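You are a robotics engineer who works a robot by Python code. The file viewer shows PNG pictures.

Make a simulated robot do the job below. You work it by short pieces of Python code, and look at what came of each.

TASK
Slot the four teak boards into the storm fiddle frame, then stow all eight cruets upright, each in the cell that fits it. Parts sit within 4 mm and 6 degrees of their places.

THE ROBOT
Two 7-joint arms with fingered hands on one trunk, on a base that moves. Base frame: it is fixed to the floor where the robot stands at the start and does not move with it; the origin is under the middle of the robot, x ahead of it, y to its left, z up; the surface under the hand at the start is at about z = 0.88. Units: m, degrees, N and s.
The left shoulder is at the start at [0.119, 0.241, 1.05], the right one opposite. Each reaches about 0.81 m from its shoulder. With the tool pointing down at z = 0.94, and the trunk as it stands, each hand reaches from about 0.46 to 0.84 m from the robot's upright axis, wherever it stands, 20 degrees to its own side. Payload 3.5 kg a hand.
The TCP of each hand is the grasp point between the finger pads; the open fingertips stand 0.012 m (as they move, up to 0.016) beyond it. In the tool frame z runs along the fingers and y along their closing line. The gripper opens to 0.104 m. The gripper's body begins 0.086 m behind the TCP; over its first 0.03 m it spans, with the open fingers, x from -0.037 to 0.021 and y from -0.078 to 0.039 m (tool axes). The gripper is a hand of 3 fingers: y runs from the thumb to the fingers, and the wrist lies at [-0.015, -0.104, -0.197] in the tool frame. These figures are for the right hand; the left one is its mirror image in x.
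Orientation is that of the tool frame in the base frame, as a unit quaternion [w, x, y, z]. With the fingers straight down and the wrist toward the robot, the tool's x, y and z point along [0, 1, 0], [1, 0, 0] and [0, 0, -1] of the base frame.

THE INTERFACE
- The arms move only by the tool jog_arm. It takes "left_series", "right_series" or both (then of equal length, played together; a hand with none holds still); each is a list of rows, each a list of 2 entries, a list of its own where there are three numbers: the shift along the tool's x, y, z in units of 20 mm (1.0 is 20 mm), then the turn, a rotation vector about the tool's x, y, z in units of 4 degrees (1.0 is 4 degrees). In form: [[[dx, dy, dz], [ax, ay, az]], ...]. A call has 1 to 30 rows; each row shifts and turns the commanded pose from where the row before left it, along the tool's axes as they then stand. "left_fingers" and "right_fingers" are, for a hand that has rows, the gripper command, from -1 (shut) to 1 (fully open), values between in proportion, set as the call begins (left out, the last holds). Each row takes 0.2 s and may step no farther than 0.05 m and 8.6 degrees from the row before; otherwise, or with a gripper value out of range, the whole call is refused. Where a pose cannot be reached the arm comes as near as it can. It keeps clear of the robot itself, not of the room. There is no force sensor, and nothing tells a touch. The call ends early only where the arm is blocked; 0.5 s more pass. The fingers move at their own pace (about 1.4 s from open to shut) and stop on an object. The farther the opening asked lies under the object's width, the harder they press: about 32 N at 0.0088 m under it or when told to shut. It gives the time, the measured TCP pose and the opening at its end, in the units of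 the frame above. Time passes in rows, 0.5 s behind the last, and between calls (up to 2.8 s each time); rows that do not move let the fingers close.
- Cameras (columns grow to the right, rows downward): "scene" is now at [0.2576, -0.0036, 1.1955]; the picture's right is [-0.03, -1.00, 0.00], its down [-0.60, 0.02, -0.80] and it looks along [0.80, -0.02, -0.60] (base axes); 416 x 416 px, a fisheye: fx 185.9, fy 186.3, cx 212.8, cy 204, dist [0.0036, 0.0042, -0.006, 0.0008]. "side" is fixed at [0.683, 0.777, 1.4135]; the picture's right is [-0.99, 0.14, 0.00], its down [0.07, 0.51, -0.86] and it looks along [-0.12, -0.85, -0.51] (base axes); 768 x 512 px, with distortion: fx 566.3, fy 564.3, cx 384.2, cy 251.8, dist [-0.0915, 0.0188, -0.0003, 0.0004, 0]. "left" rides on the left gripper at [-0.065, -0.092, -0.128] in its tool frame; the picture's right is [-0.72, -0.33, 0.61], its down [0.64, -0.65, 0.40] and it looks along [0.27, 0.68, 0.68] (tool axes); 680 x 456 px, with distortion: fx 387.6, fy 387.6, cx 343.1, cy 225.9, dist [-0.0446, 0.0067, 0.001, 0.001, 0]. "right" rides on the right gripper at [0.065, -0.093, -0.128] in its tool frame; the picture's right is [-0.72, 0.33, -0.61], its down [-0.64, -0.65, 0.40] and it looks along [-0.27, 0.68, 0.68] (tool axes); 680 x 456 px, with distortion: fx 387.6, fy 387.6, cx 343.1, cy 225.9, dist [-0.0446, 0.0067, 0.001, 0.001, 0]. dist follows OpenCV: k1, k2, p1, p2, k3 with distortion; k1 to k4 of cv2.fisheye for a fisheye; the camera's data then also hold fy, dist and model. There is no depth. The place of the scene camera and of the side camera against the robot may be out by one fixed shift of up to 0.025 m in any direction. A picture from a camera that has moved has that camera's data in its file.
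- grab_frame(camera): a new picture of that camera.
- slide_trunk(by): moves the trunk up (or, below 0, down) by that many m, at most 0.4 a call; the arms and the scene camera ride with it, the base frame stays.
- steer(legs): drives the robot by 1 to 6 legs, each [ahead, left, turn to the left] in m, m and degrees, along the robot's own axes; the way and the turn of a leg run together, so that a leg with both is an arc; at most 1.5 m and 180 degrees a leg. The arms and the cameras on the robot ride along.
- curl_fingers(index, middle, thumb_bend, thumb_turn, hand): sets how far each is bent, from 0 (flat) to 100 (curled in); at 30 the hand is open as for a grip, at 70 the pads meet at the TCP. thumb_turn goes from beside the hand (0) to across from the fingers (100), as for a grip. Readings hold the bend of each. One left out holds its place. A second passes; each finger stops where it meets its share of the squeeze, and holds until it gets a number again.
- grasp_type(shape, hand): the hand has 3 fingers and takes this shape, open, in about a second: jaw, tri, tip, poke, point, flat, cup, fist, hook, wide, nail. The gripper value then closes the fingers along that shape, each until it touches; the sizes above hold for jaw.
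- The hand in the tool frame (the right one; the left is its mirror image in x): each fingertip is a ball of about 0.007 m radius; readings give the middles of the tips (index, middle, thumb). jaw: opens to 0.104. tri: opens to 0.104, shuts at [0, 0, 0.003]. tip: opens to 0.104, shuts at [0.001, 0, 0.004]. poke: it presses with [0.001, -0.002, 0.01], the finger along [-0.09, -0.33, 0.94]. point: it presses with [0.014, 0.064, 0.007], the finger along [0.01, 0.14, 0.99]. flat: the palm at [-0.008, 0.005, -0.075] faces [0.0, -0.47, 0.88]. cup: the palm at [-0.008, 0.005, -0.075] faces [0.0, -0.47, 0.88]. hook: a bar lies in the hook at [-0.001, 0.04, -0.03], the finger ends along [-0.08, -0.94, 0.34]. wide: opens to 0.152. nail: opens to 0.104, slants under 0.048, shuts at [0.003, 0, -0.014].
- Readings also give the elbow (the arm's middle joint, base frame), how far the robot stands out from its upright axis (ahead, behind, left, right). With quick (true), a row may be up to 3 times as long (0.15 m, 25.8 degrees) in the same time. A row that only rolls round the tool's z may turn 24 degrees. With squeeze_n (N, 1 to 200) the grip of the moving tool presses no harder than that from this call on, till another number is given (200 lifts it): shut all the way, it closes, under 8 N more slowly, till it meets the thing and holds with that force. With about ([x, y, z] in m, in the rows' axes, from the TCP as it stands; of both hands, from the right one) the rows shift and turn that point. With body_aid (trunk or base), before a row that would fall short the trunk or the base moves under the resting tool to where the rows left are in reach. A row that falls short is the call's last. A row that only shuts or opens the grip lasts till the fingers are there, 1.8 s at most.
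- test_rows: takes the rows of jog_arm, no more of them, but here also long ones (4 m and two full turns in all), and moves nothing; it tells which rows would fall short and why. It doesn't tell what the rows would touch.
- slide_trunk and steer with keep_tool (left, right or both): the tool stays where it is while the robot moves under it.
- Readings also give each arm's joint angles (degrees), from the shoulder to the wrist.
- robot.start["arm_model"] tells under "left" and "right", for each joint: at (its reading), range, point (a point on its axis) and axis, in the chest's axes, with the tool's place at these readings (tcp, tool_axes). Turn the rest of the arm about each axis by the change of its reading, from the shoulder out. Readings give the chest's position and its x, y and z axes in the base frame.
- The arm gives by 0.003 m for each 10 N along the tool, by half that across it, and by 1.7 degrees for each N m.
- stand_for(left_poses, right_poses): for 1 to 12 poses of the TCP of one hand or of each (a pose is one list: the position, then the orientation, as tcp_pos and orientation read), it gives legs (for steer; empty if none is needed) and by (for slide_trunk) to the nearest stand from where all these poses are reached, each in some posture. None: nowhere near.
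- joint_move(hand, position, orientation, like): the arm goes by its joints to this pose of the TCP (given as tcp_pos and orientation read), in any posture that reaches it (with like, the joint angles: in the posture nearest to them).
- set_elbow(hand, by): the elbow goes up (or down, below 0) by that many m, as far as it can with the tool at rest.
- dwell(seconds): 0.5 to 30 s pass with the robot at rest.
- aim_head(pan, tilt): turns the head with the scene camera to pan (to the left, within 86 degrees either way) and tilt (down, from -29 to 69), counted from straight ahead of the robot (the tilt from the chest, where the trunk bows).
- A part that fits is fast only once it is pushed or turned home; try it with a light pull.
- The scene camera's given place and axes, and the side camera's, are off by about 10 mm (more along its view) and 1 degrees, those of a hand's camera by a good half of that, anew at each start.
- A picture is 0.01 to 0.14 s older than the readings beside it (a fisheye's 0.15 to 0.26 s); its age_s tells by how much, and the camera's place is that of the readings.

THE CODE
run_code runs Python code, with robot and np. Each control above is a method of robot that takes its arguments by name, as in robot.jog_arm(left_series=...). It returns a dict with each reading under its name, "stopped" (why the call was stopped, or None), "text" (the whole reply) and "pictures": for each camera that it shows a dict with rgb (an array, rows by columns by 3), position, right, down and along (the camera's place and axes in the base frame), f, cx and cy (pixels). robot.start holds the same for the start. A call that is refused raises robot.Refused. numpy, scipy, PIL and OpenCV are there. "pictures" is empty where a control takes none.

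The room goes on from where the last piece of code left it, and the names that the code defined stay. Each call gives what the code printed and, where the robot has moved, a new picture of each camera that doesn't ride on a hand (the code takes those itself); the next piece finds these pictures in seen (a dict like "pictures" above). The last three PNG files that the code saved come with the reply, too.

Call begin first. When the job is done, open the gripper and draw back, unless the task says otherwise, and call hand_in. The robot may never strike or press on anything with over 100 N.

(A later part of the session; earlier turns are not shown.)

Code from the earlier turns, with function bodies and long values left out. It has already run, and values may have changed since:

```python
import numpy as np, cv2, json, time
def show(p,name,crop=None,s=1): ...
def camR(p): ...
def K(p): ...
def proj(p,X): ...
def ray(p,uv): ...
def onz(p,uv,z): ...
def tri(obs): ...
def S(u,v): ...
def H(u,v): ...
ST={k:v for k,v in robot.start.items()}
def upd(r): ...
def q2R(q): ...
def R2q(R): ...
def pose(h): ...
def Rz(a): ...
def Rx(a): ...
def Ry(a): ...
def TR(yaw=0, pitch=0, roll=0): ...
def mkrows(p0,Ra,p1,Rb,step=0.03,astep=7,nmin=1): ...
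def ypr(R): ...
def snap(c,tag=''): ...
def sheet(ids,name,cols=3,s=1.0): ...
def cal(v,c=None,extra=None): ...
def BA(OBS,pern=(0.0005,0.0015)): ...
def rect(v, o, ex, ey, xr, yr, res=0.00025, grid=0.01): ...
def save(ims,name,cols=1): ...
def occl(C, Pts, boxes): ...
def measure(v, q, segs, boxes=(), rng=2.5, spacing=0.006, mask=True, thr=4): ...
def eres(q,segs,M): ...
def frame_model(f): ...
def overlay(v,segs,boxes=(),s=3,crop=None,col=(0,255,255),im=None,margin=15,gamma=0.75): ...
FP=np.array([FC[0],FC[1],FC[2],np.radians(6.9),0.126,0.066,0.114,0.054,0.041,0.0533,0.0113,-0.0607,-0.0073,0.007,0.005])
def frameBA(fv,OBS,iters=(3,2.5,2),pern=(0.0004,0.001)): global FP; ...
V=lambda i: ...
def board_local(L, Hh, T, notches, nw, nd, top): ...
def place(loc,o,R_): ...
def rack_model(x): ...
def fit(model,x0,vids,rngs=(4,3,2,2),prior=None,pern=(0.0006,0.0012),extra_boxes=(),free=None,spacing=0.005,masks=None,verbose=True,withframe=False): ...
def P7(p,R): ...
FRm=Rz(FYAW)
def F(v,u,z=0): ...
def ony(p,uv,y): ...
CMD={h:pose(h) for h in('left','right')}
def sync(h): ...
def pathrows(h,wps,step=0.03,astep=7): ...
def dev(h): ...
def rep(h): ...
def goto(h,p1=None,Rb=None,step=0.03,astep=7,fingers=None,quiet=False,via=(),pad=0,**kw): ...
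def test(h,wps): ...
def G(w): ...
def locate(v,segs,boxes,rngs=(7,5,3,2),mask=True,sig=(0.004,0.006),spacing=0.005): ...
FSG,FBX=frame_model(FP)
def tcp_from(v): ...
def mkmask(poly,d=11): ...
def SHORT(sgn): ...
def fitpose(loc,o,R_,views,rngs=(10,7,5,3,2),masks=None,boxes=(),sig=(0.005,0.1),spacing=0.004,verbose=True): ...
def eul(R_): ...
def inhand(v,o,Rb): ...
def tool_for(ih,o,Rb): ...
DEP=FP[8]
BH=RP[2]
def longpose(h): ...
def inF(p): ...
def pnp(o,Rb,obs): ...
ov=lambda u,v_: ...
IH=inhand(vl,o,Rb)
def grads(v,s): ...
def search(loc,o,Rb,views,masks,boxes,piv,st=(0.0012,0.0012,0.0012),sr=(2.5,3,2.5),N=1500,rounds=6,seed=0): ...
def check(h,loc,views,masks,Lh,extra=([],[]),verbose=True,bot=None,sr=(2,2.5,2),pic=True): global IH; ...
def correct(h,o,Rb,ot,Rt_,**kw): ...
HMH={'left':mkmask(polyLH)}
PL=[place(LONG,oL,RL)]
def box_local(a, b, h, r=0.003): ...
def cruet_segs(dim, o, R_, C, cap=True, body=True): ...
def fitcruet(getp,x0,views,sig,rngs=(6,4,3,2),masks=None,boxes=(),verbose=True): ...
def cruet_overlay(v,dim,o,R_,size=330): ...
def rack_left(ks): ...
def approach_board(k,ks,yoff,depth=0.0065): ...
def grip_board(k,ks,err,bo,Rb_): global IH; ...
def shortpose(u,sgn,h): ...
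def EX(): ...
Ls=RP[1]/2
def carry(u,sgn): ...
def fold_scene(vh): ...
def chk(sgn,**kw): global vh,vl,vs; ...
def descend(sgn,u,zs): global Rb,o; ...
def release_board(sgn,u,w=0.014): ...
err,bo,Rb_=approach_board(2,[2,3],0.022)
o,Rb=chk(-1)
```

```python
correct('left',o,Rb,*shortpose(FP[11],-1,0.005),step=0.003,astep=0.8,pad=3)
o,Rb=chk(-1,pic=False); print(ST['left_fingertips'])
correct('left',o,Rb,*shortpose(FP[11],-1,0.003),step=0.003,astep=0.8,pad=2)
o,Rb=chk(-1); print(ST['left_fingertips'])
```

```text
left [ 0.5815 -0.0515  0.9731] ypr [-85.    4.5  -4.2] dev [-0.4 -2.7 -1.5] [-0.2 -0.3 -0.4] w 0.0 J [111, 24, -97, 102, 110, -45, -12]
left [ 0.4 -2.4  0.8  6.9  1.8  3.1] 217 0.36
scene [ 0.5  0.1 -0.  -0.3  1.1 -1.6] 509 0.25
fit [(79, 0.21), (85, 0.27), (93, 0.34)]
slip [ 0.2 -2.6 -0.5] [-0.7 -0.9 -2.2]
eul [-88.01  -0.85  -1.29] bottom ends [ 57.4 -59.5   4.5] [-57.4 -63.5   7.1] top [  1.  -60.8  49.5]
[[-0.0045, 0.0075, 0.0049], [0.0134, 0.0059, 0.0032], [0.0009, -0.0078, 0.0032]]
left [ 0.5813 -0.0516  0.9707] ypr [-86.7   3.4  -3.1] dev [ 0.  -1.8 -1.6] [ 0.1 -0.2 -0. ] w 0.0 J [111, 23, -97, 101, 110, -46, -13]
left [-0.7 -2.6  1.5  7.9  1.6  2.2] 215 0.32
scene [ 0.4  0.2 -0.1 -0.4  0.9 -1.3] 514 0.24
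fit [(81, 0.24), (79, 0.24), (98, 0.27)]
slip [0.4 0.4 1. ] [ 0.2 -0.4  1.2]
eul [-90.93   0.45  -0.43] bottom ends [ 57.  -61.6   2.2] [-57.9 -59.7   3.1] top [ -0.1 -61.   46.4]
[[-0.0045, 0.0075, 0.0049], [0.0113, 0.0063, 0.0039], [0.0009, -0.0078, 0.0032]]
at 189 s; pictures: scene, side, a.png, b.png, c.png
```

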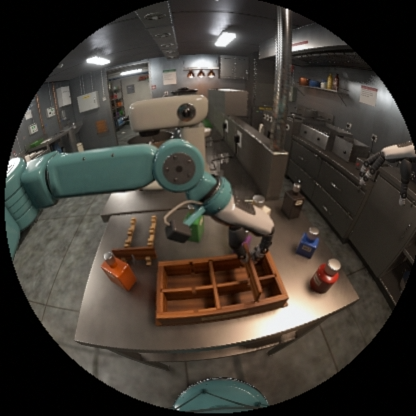

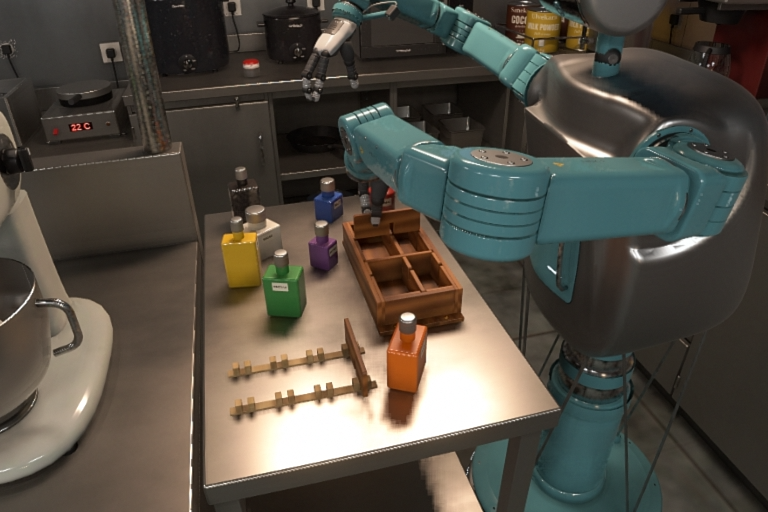

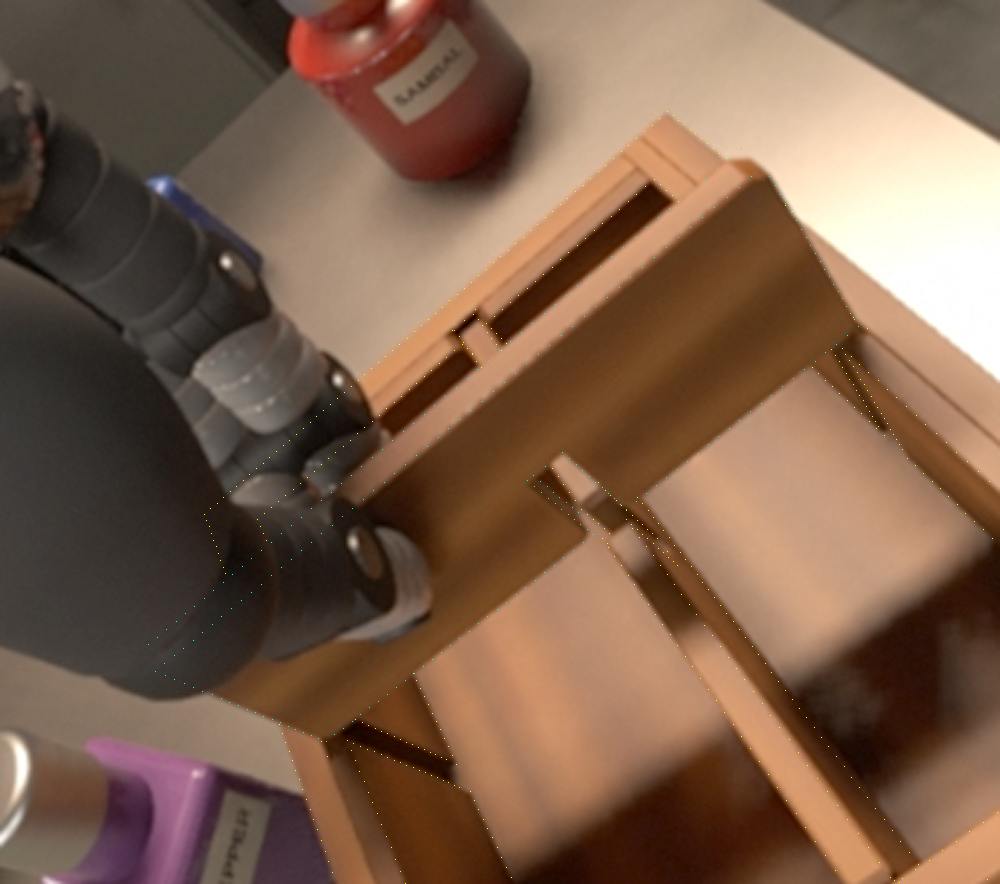

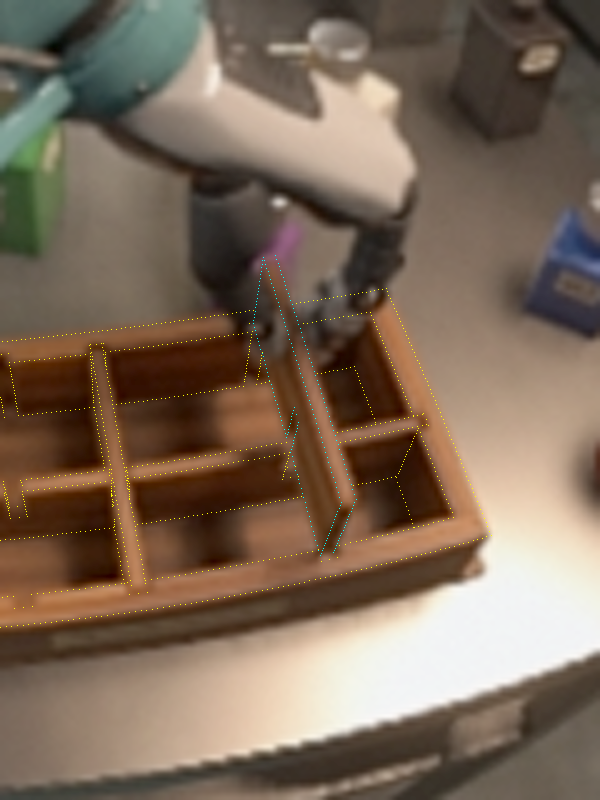

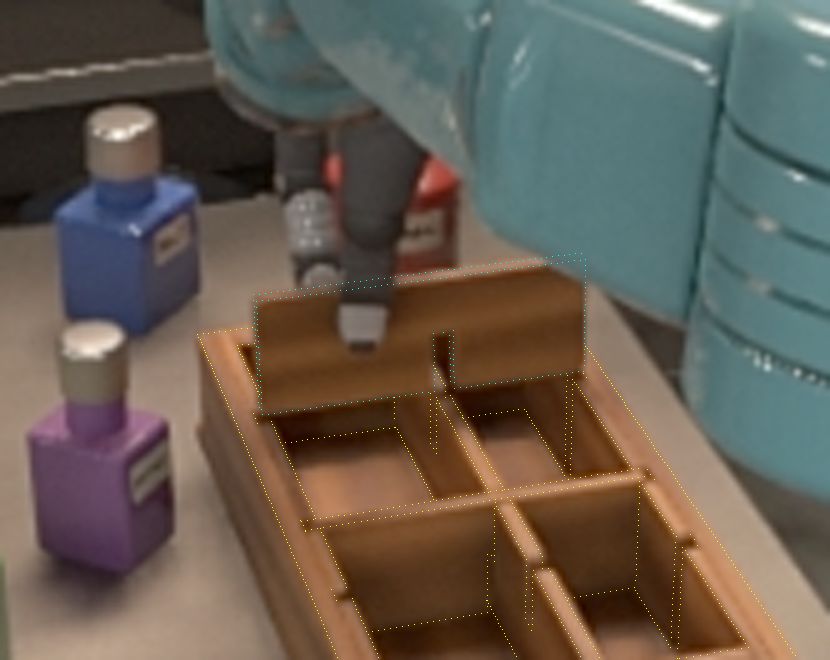

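```python
def ends_err(o,Rb,u):
    a=inF(o+Rb@[0,Ls,-BH]); b=inF(o+Rb@[0,-Ls,-BH]); return max(abs(a[1]-u*1000),abs(b[1]-u*1000)),abs(a[0]+b[0])/2
def align(sgn,u,h=0.003,n=5):
    global o,Rb
    for it in range(n):
        e=ends_err(o,Rb,u)
        if it>0 and e[0]<0.6 and e[1]<0.8: return True
        correct('left',o,Rb,*shortpose(u,sgn,h),step=0.002,astep=0.6,pad=3,quiet=True)
        o,Rb=chk(sgn,pic=False,verbose=False,sr=(1.5,1.5,2)); print(ST['left_fingertips'])
    e=ends_err(o,Rb,u); return e[0]<0.6 and e[1]<0.8
upd(robot.dwell(seconds=2)); o,Rb=chk(-1,pic=False,verbose=False); print(ST['left_fingertips'])
ok=align(-1,FP[11]); print(ok)
if ok:
    goto('left',CMD['left'][0]+[0,0,-0.008],step=0.001,pad=2)
    o,Rb=chk(-1,sr=(1,1.5,1.5))
```

```text
slip [-1.2 -1.1 -0.5] [-0.7 -1.6  1.8]
eul [-92.79  -0.35  -1.93] bottom ends [ 54.6 -62.9   1.2] [-60.1 -57.3   5. ] top [ -1.3 -59.9  46.8]
[[-0.0063, 0.0063, 0.0039], [0.0079, 0.0072, 0.0037], [-0.0012, -0.0084, 0.0029]]
slip [-1.1  1.5 -1.4] [-0.6  1.6 -2.4]
eul [-87.64  -0.53   1.68] bottom ends [ 58.2 -59.7   3.9] [-56.6 -64.5   0.5] top [ -0.5 -61.7  45.9]
[[-0.0064, 0.0075, 0.0039], [0.0125, 0.0071, 0.0029], [0.0003, -0.0081, 0.0026]]
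slip [ 2.  -1.2  0.3] [-0.   0.   0.6]
eul [-90.26  -0.26  -0.17] bottom ends [ 58.1 -61.9   3.2] [-56.8 -61.4   3.5] top [  0.8 -61.5  47. ]
[[-0.0053, 0.006, 0.0051], [0.0136, 0.0058, 0.0027], [0.0003, -0.0081, 0.0026]]
slip [-0.3 -0.1  0.6] [ 0.  -0.1 -0. ]
eul [-90.35   0.2   -0.16] bottom ends [ 57.2 -61.3   2.3] [-57.8 -60.6   2.6] top [ -0.2 -61.1  46.2]
[[-0.0053, 0.006, 0.0051], [0.0136, 0.0058, 0.0027], [0.0003, -0.0081, 0.0026]]
True
left [ 0.5812 -0.0509  0.9639] ypr [-86.    2.2  -2.7] dev [-1.2 -1.4 -0.9] [ 0.1 -0.1 -0.1] w 0.0 J [111, 22, -98, 101, 109, -46, -12]
left [-0.4 -2.4  1.   7.2  1.1  2.5] 213 0.34
scene [ 0.4  0.3 -0.1 -0.7  0.9 -1.4] 499 0.23
fit [(72, 0.28), (86, 0.26), (98, 0.34)]
slip [ 1.5  0.  -1.3] [ 2.  -3.3  3.2]
eul [-93.62   2.13  -3.2 ] bottom ends [ 56.  -61.4  -5.6] [-58.5 -54.4   0.9] top [  1.1 -59.7  41.2]
at 198 s; pictures: scene, side, a.png, b.png, c.png
```

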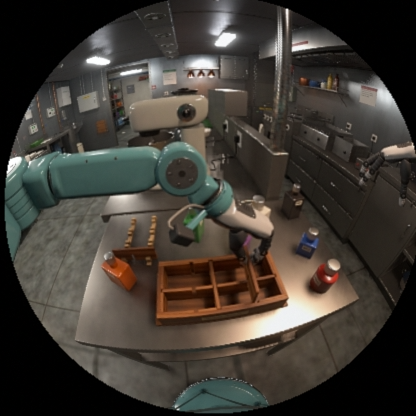

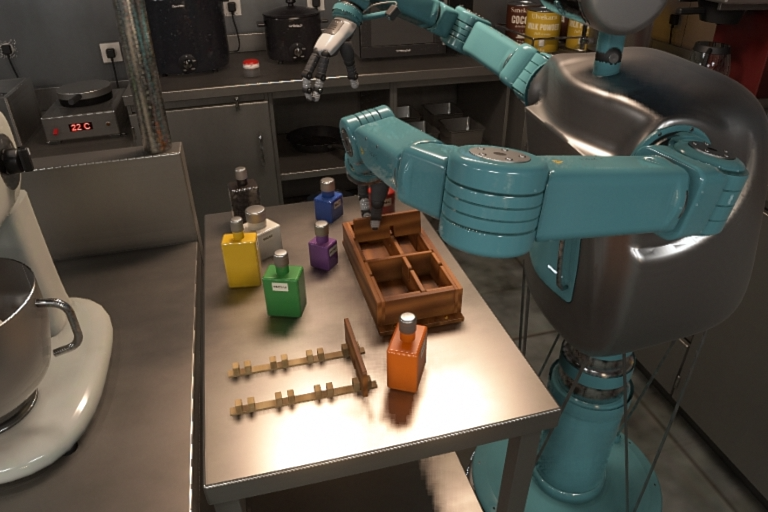

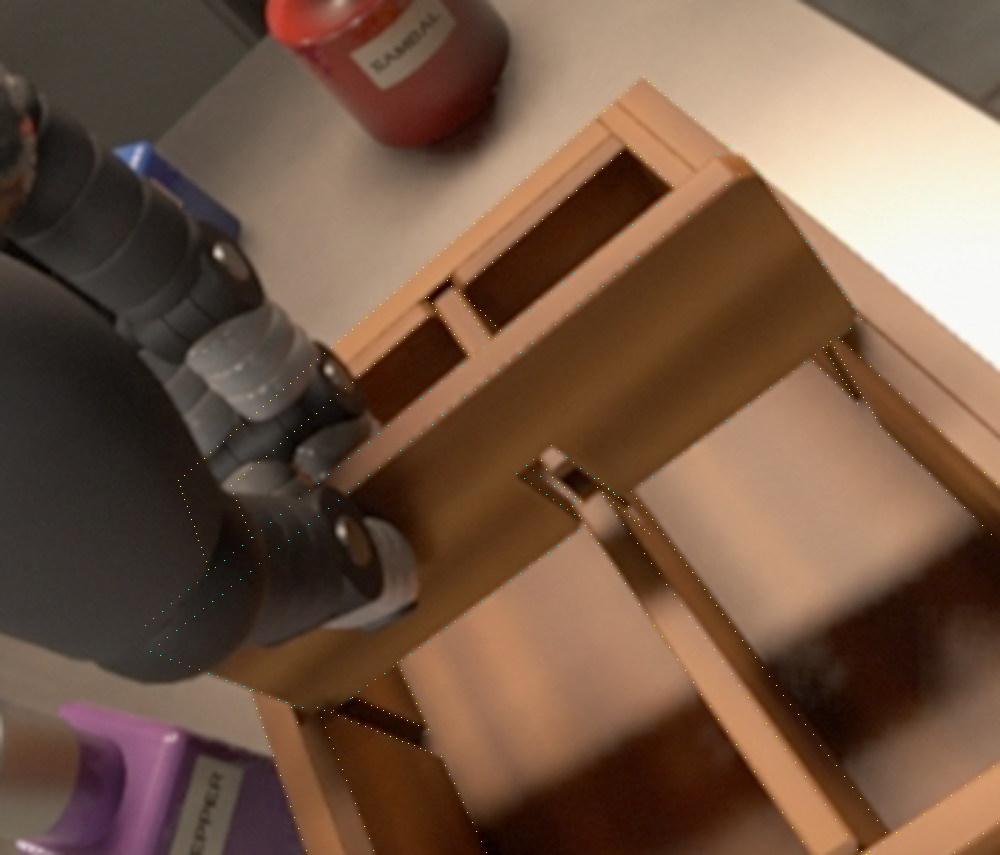

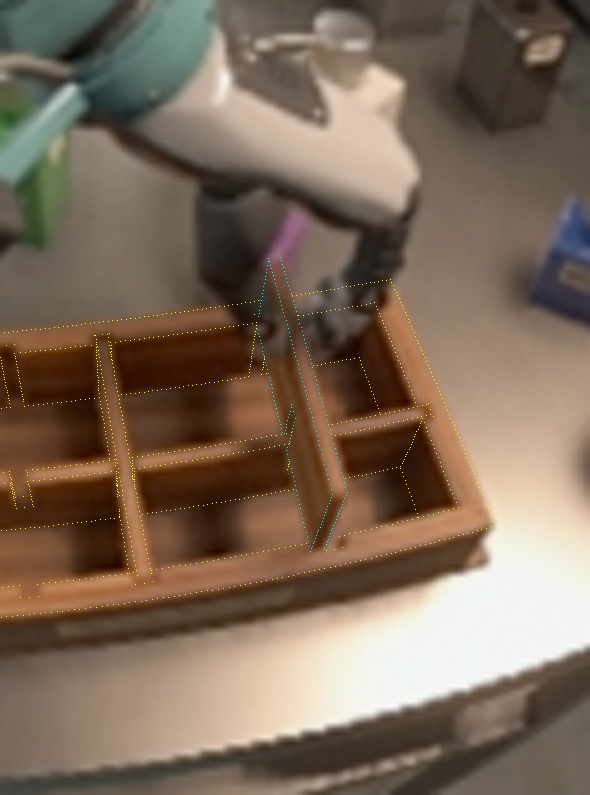

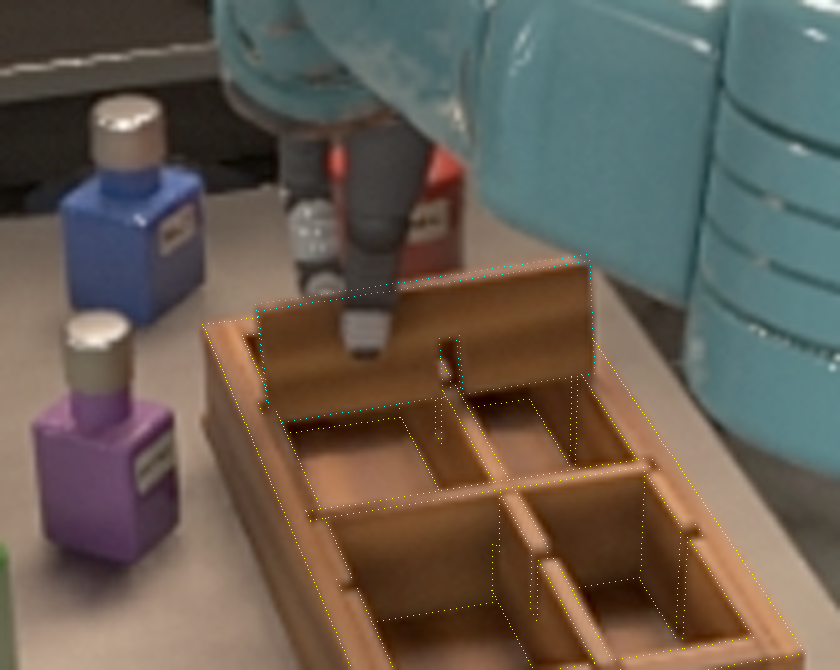

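```python
def rot_about(h,piv,dR,**kw):
    p,R_=CMD[h]; return goto(h,piv+dR@(p-piv),dR@R_,**kw)
rot_about('left',F(0.056,FP[11]),Rz(3.6),astep=0.4,pad=2)
o,Rb=chk(-1,sr=(1.5,2,2)); print(ST['left_fingertips'])
```

```text
left [ 0.5819 -0.0521  0.9634] ypr [-82.7   2.   -2.3] dev [-0.7 -0.5 -1.4] [ 0.4 -0.5 -0.3] w 0.0 J [115, 22, -101, 103, 107, -43, -6]
left [-0.4 -2.7  1.1  7.6  1.1  2.4] 212 0.35
scene [ 0.4  0.2 -0.1 -0.5  0.6 -0.8] 508 0.23
fit [(76, 0.3), (87, 0.23), (104, 0.36)]
slip [ 0.1 -0.6  0. ] [ 2.  -0.9  2.4]
eul [-92.86   4.16  -3.62] bottom ends [ 56.3 -61.1  -6.5] [-58.3 -55.9   0.7] top [  1.6 -61.8  40.6]
[[-0.0057, 0.0061, 0.0036], [0.0109, 0.0083, 0.0038], [0.002, -0.0072, 0.0027]]
at 200 s; pictures: scene, side, a.png, b.png, c.png
```

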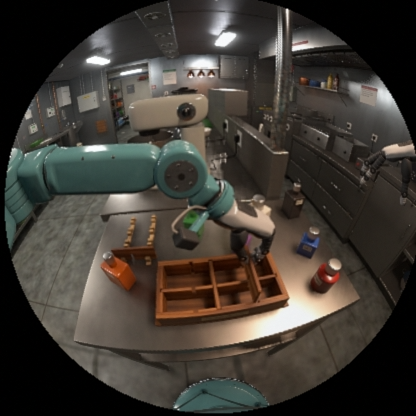

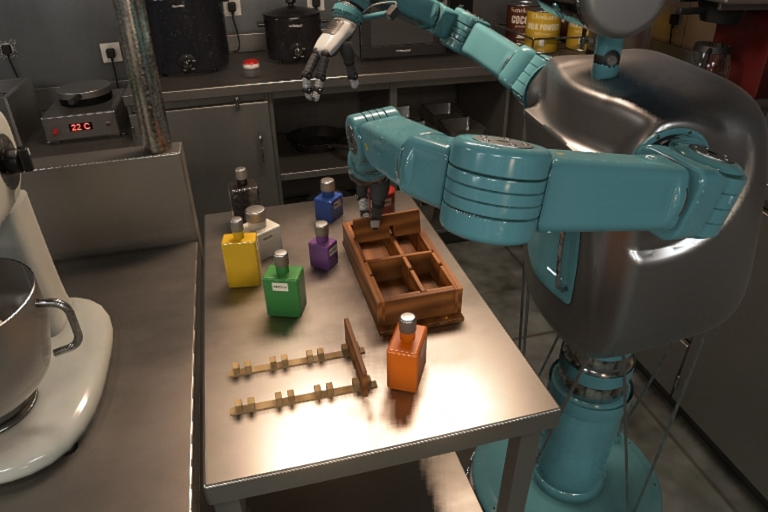

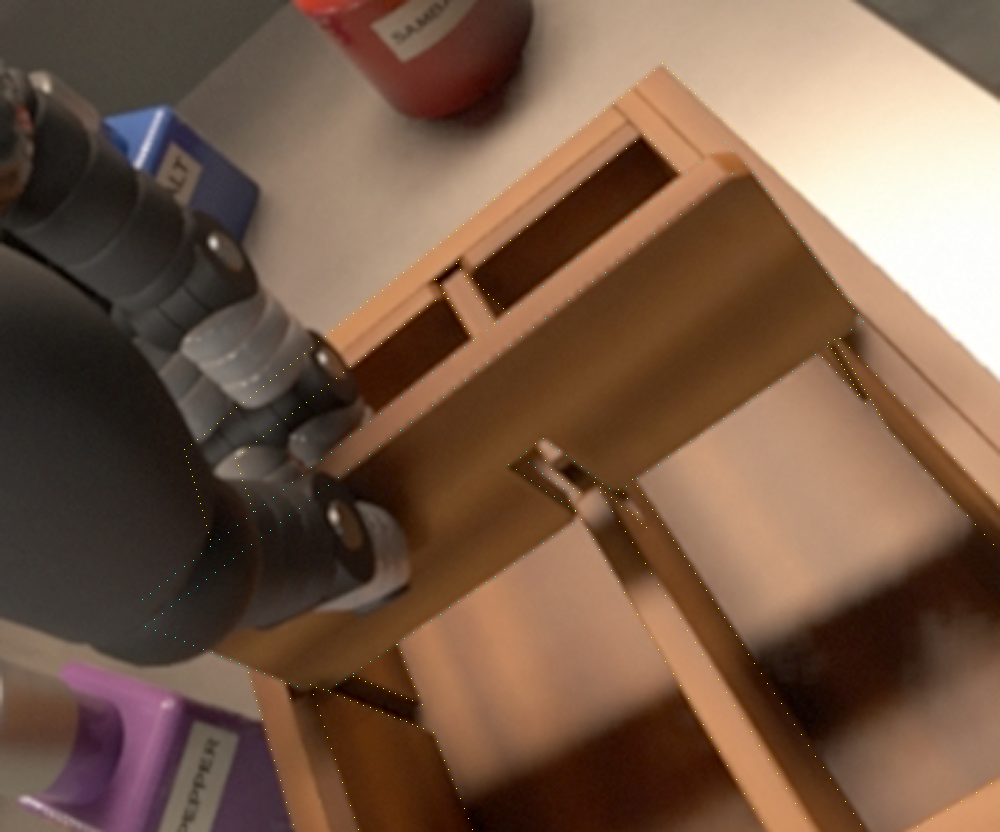

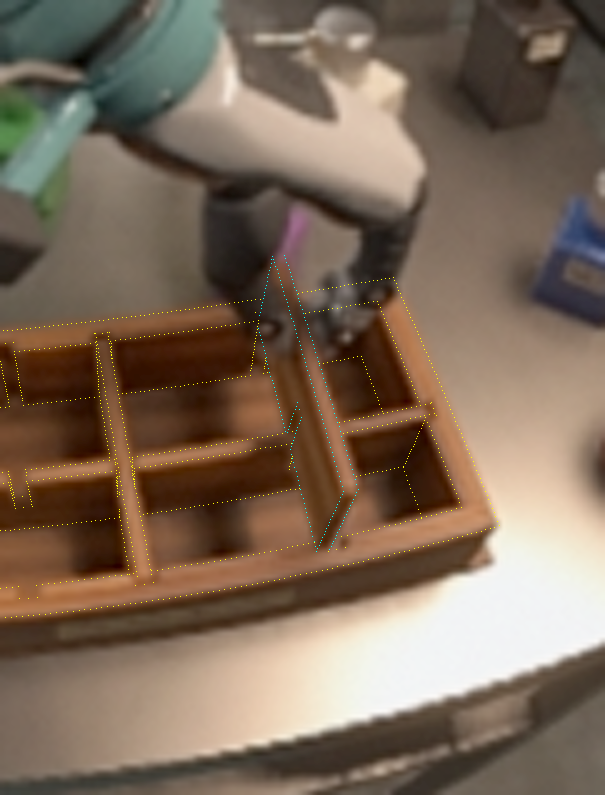

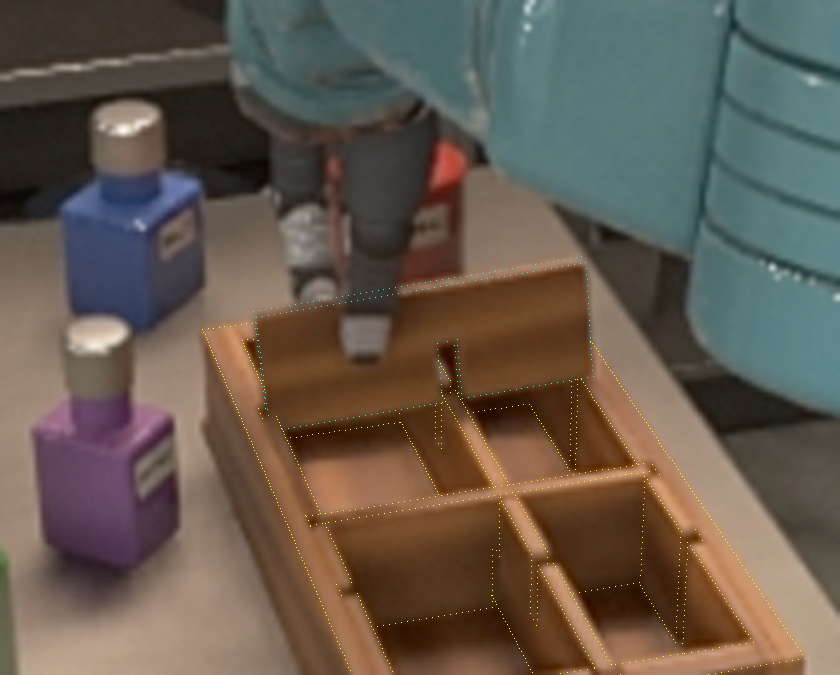

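```python
goto('left',CMD['left'][0]+FRm@np.array([0,0.0005,0.0025]),step=0.0005,pad=2)
o,Rb=chk(-1,sr=(2,2,2.5)); print(ST['left_fingertips'])
```

```text
left [ 0.5819 -0.0538  0.9648] ypr [-82.6   2.3  -2.3] dev [-0.6 -2.7 -2.5] [ 0.1 -0.5 -0.2] w 0.0 J [115, 22, -101, 104, 107, -43, -6]
left [-1.6 -2.8 -0.7  3.6 -2.7  4.1] 212 0.27
scene [ 0.8  0.2  0.3 -0.5  2.3 -0.6] 507 0.22
fit [(75, 0.3), (85, 0.26), (102, 0.38)]
slip [-1.  -1.9 -1.3] [-2.   1.3 -1.3]
eul [-91.15   1.79  -2.08] bottom ends [ 55.7 -61.6  -3.7] [-59.1 -59.4   0.5] top [ -0.1 -61.9  42. ]
[[-0.0054, 0.0059, 0.0042], [0.0109, 0.0064, 0.0041], [-0.0005, -0.0079, 0.0028]]
at 202 s; pictures: scene, side, a.png, b.png, c.png
```

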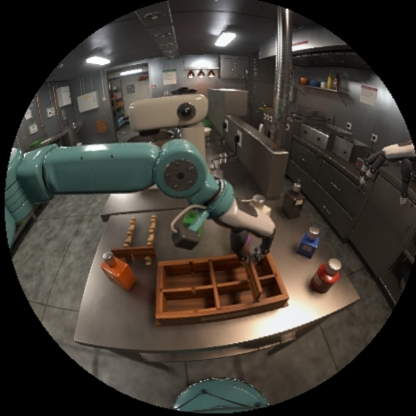

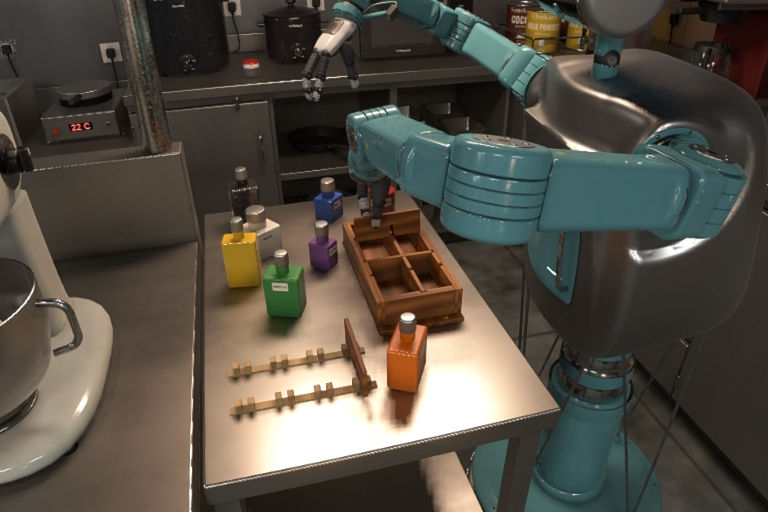

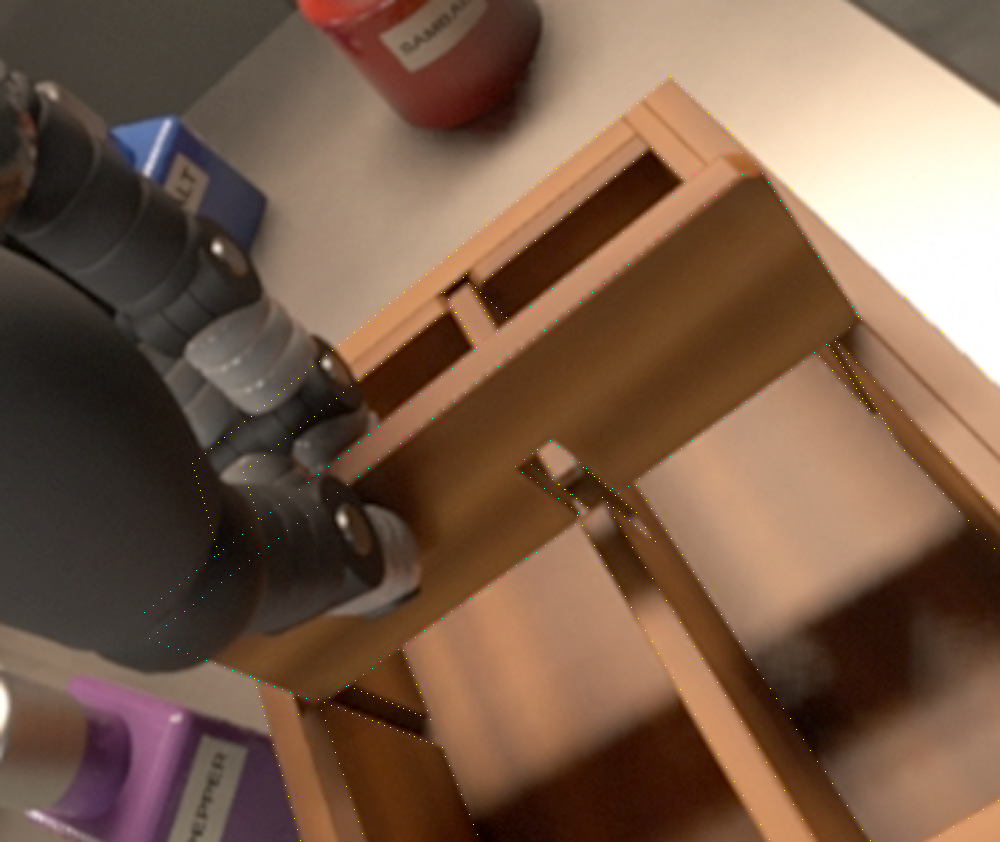

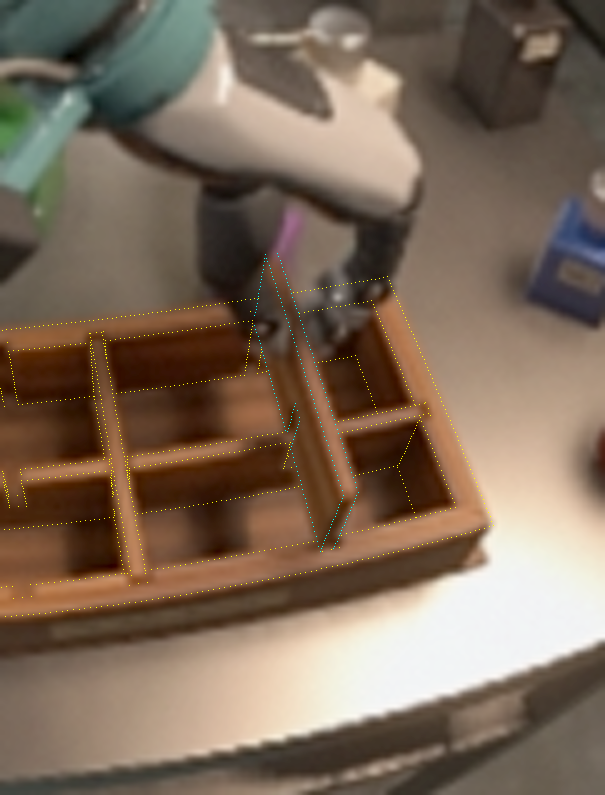

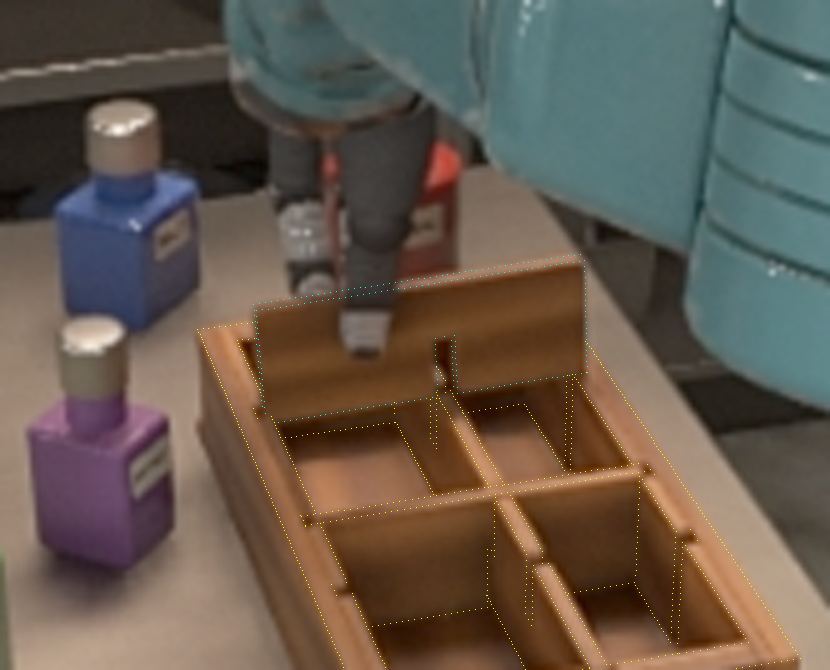

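```python
p,R_=CMD['left']; piv=F(0.056,FP[11]); dR=Rz(1.5)
goto('left',piv+dR@(p-piv)+FRm@np.array([0.0013,0.0005,0]),dR@R_,astep=0.3,pad=2)
o,Rb=chk(-1,sr=(2,2,2)); print(ST['left_fingertips'])
```

```text
left [ 0.5841 -0.053   0.9653] ypr [-81.3   2.2  -2.5] dev [ 0.2 -1.6 -2. ] [ 0.2 -0.4 -0.4] w 0.0 J [115, 22, -101, 104, 106, -42, -4]
left [-1.6 -0.9  0.4  7.1 -3.5  3.5] 208 0.28
scene [ 0.6 -0.   0.1  0.1  1.8 -1. ] 495 0.22
fit [(76, 0.35), (91, 0.3), (105, 0.3)]
slip [-1.6  3.7  2.2] [-0.2  0.4 -0.7]
eul [-89.17   1.84  -1.79] bottom ends [ 56.9 -61.2  -4. ] [-58.  -63.   -0.4] top [  0.8 -63.5  41.4]
[[-0.0054, 0.0059, 0.0042], [0.0109, 0.0064, 0.0041], [-0.0005, -0.0079, 0.0028]]
at 204 s; pictures: scene, side, a.png, b.png, c.png
```

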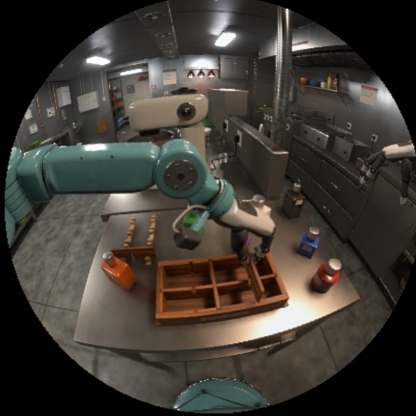

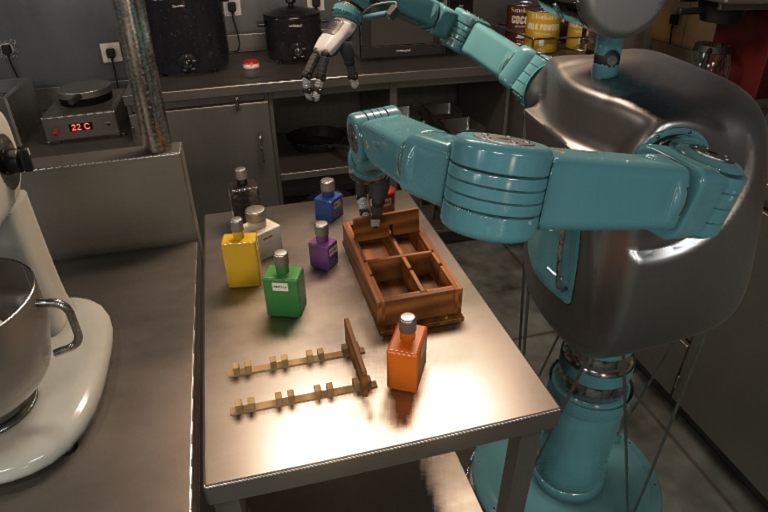

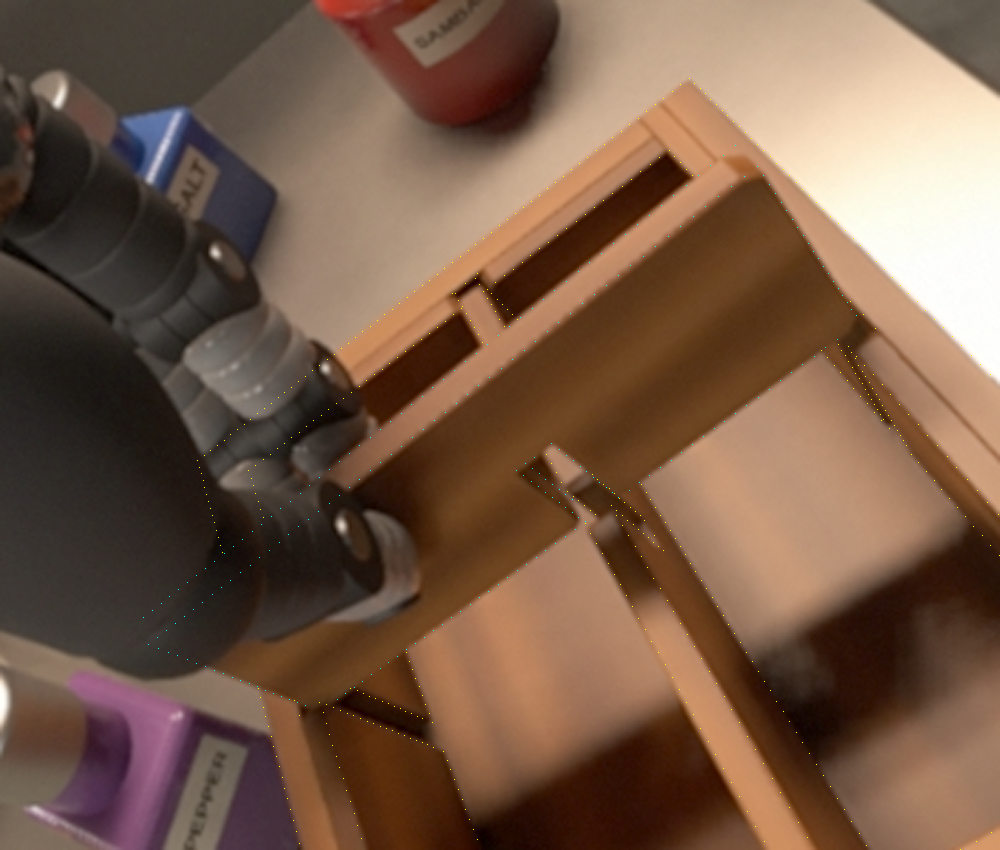

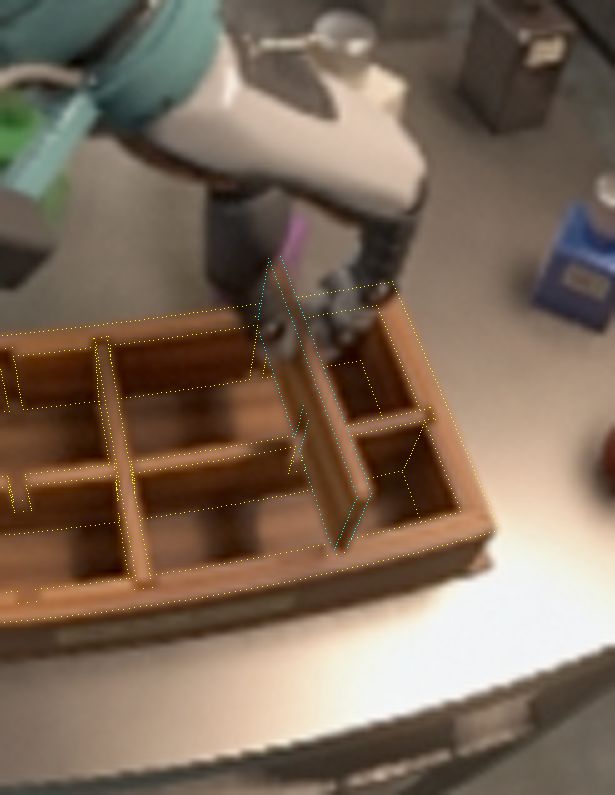

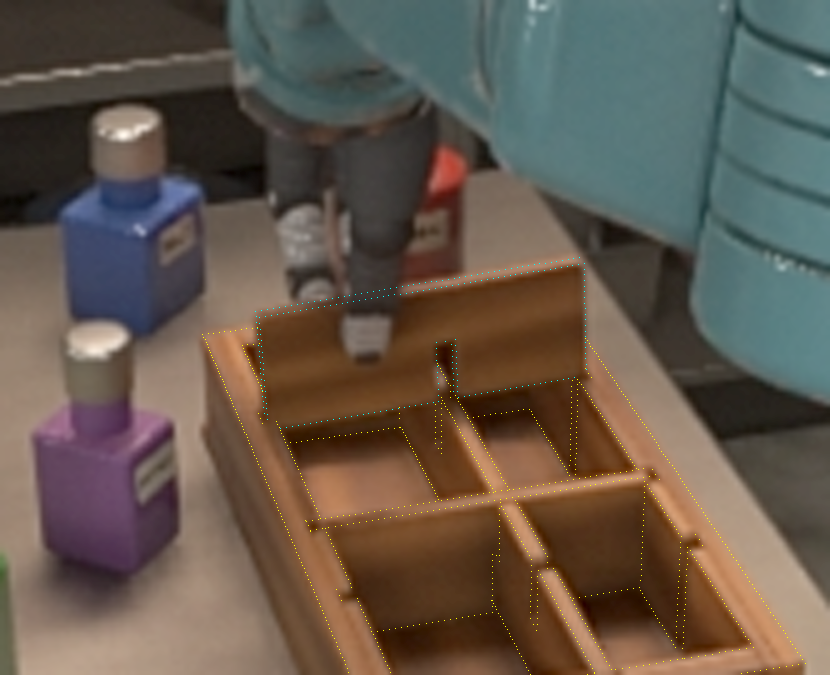

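```python
correct('left',o,Rb,*shortpose(FP[11],-1,-0.003),step=0.001,astep=0.4,pad=2)
o,Rb=chk(-1,sr=(2,2,2)); print(ST['left_fingertips'])
```

```text
left [ 0.582  -0.0503  0.9655] ypr [-81.9   4.   -0.6] dev [-1.  -0.7 -1.8] [ 0.3 -0.5 -0.1] w 0.0 J [115, 24, -102, 106, 104, -40, -3]
left [-0.4 -1.8  0.4  6.8 -2.3  4.7] 216 0.28
scene [ 0.4  0.1  0.1 -0.6  1.2 -1.2] 506 0.22
fit [(75, 0.27), (82, 0.31), (102, 0.3)]
slip [-0.3  0.1 -0.7] [ 0.   0.1 -0.2]
eul [-89.4    0.14   0.08] bottom ends [ 57.1 -60.4  -2.1] [-57.8 -61.6  -2.2] top [ -0.4 -61.1  41.5]
[[-0.0054, 0.0059, 0.0042], [0.0109, 0.0064, 0.0041], [-0.0005, -0.0079, 0.0028]]
at 206 s; pictures: scene, side, a.png, b.png, c.png
```

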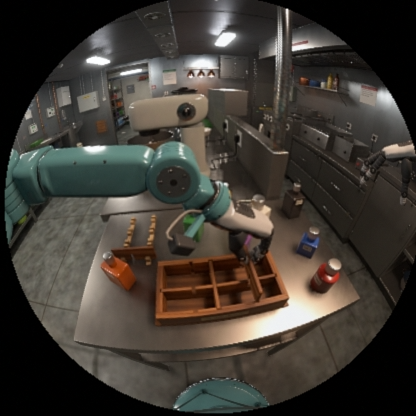

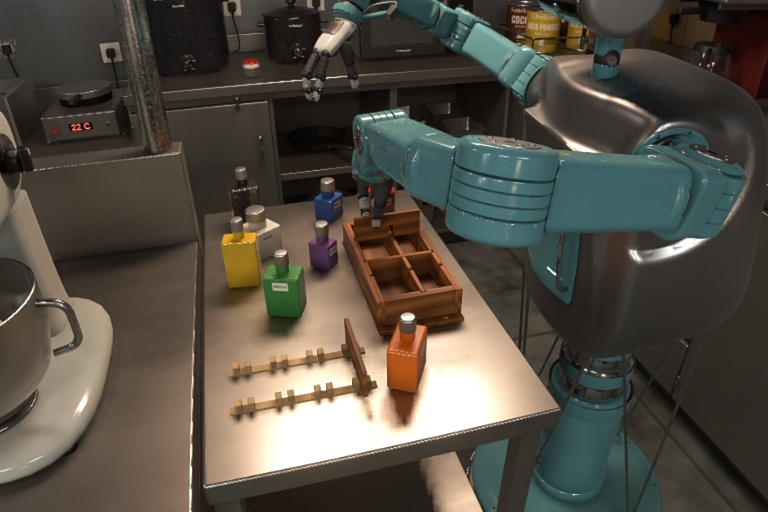

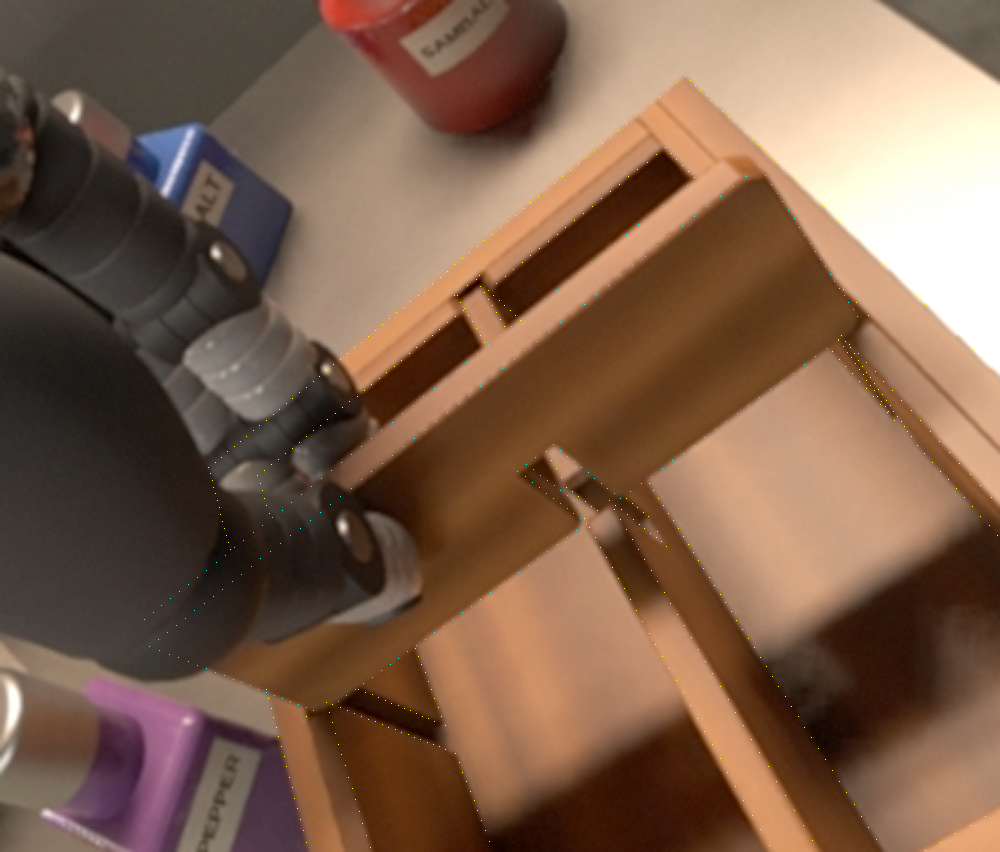

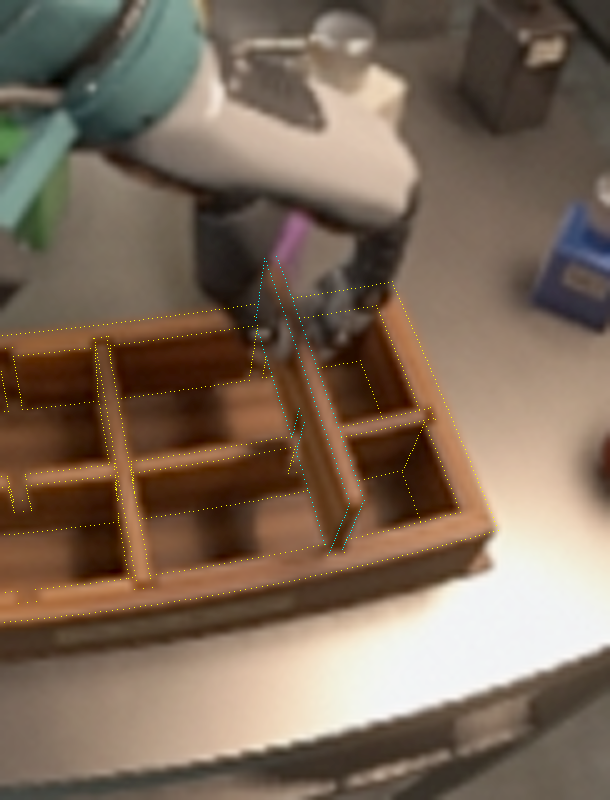

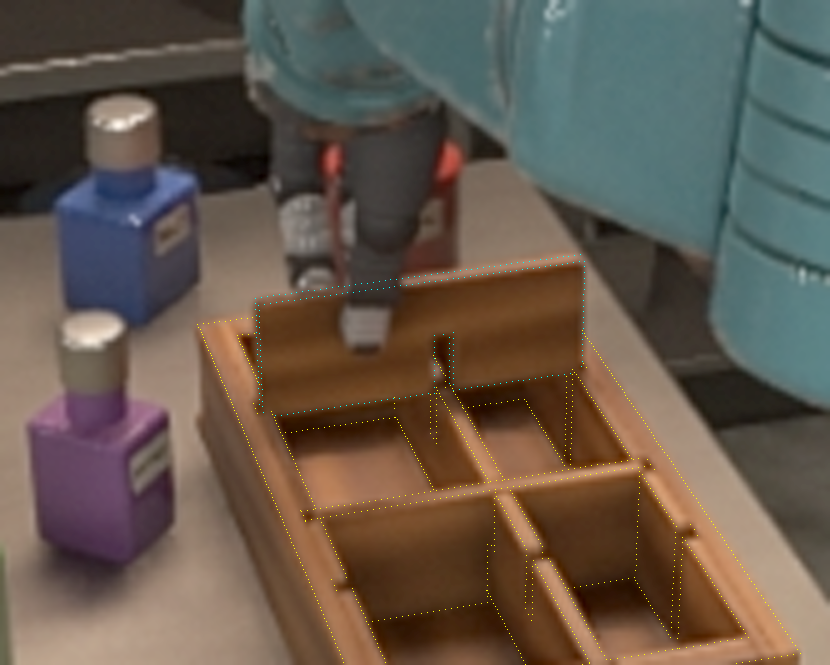

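```python
print(descend(-1,FP[11],[-8,-17,-27,-42.5]))
```

```text
left [ 0.5818 -0.051   0.9593] ypr [-82.1   4.   -0.9] dev [-1.5 -1.3 -2.1] [ 0.3 -0.2 -0.2] w 0.0 J [114, 24, -102, 106, 103, -39, -3]
slip [ 1.7 -0.2  0.7] [-0.5  0.5 -0.3]
eul [-89.31  -0.31   0.29] bottom ends [ 58.  -60.9  -8.7] [-56.9 -62.3  -9.2] top [  0.3 -61.4  34.7]
left [ 0.5813 -0.0509  0.9513] ypr [-82.1   4.2  -0.8] dev [-1.5 -1.5 -2.1] [ 0.1 -0.4 -0.2] w 0.0 J [114, 24, -103, 106, 102, -38, -2]
slip [ 1.1 -0.9 -0.1] [-0.6  0.8  0.7]
eul [-89.85  -1.33   1.2 ] bottom ends [ 58.  -62.3 -16.9] [-56.9 -62.6 -19.3] top [ -0.4 -61.4  25.6]
left [ 0.5798 -0.0512  0.9418] ypr [-82.2   4.1  -0.9] dev [-2.6 -2.7 -2.7] [ 0.2 -0.2 -0.3] w 0.0 J [113, 24, -103, 106, 100, -38, -2]
slip [ 1.3  0.  -2.2] [-0.6 -0.7  0.1]
eul [-90.25  -1.79   0.39] bottom ends [ 57.8 -62.3 -25.2] [-57.1 -61.8 -25.9] top [  0.1 -60.7  18.1]
left [ 0.5796 -0.0502  0.9254] ypr [-82.2   4.2  -0.9] dev [-2.4 -2.3 -2.1] [ 0.1 -0.3 -0.3] w 0.0 J [111, 24, -104, 107, 98, -36, -2]
slip [-0.4  0.4  1.2] [1.8 0.2 0.1]
eul [-90.45  -0.19   0.61] bottom ends [ 56.5 -61.5 -41. ] [-58.4 -60.6 -42.2] top [ -1.4 -60.9   2.1]
True
at 214 s; pictures: scene, side, a.png, b.png, c.png
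```

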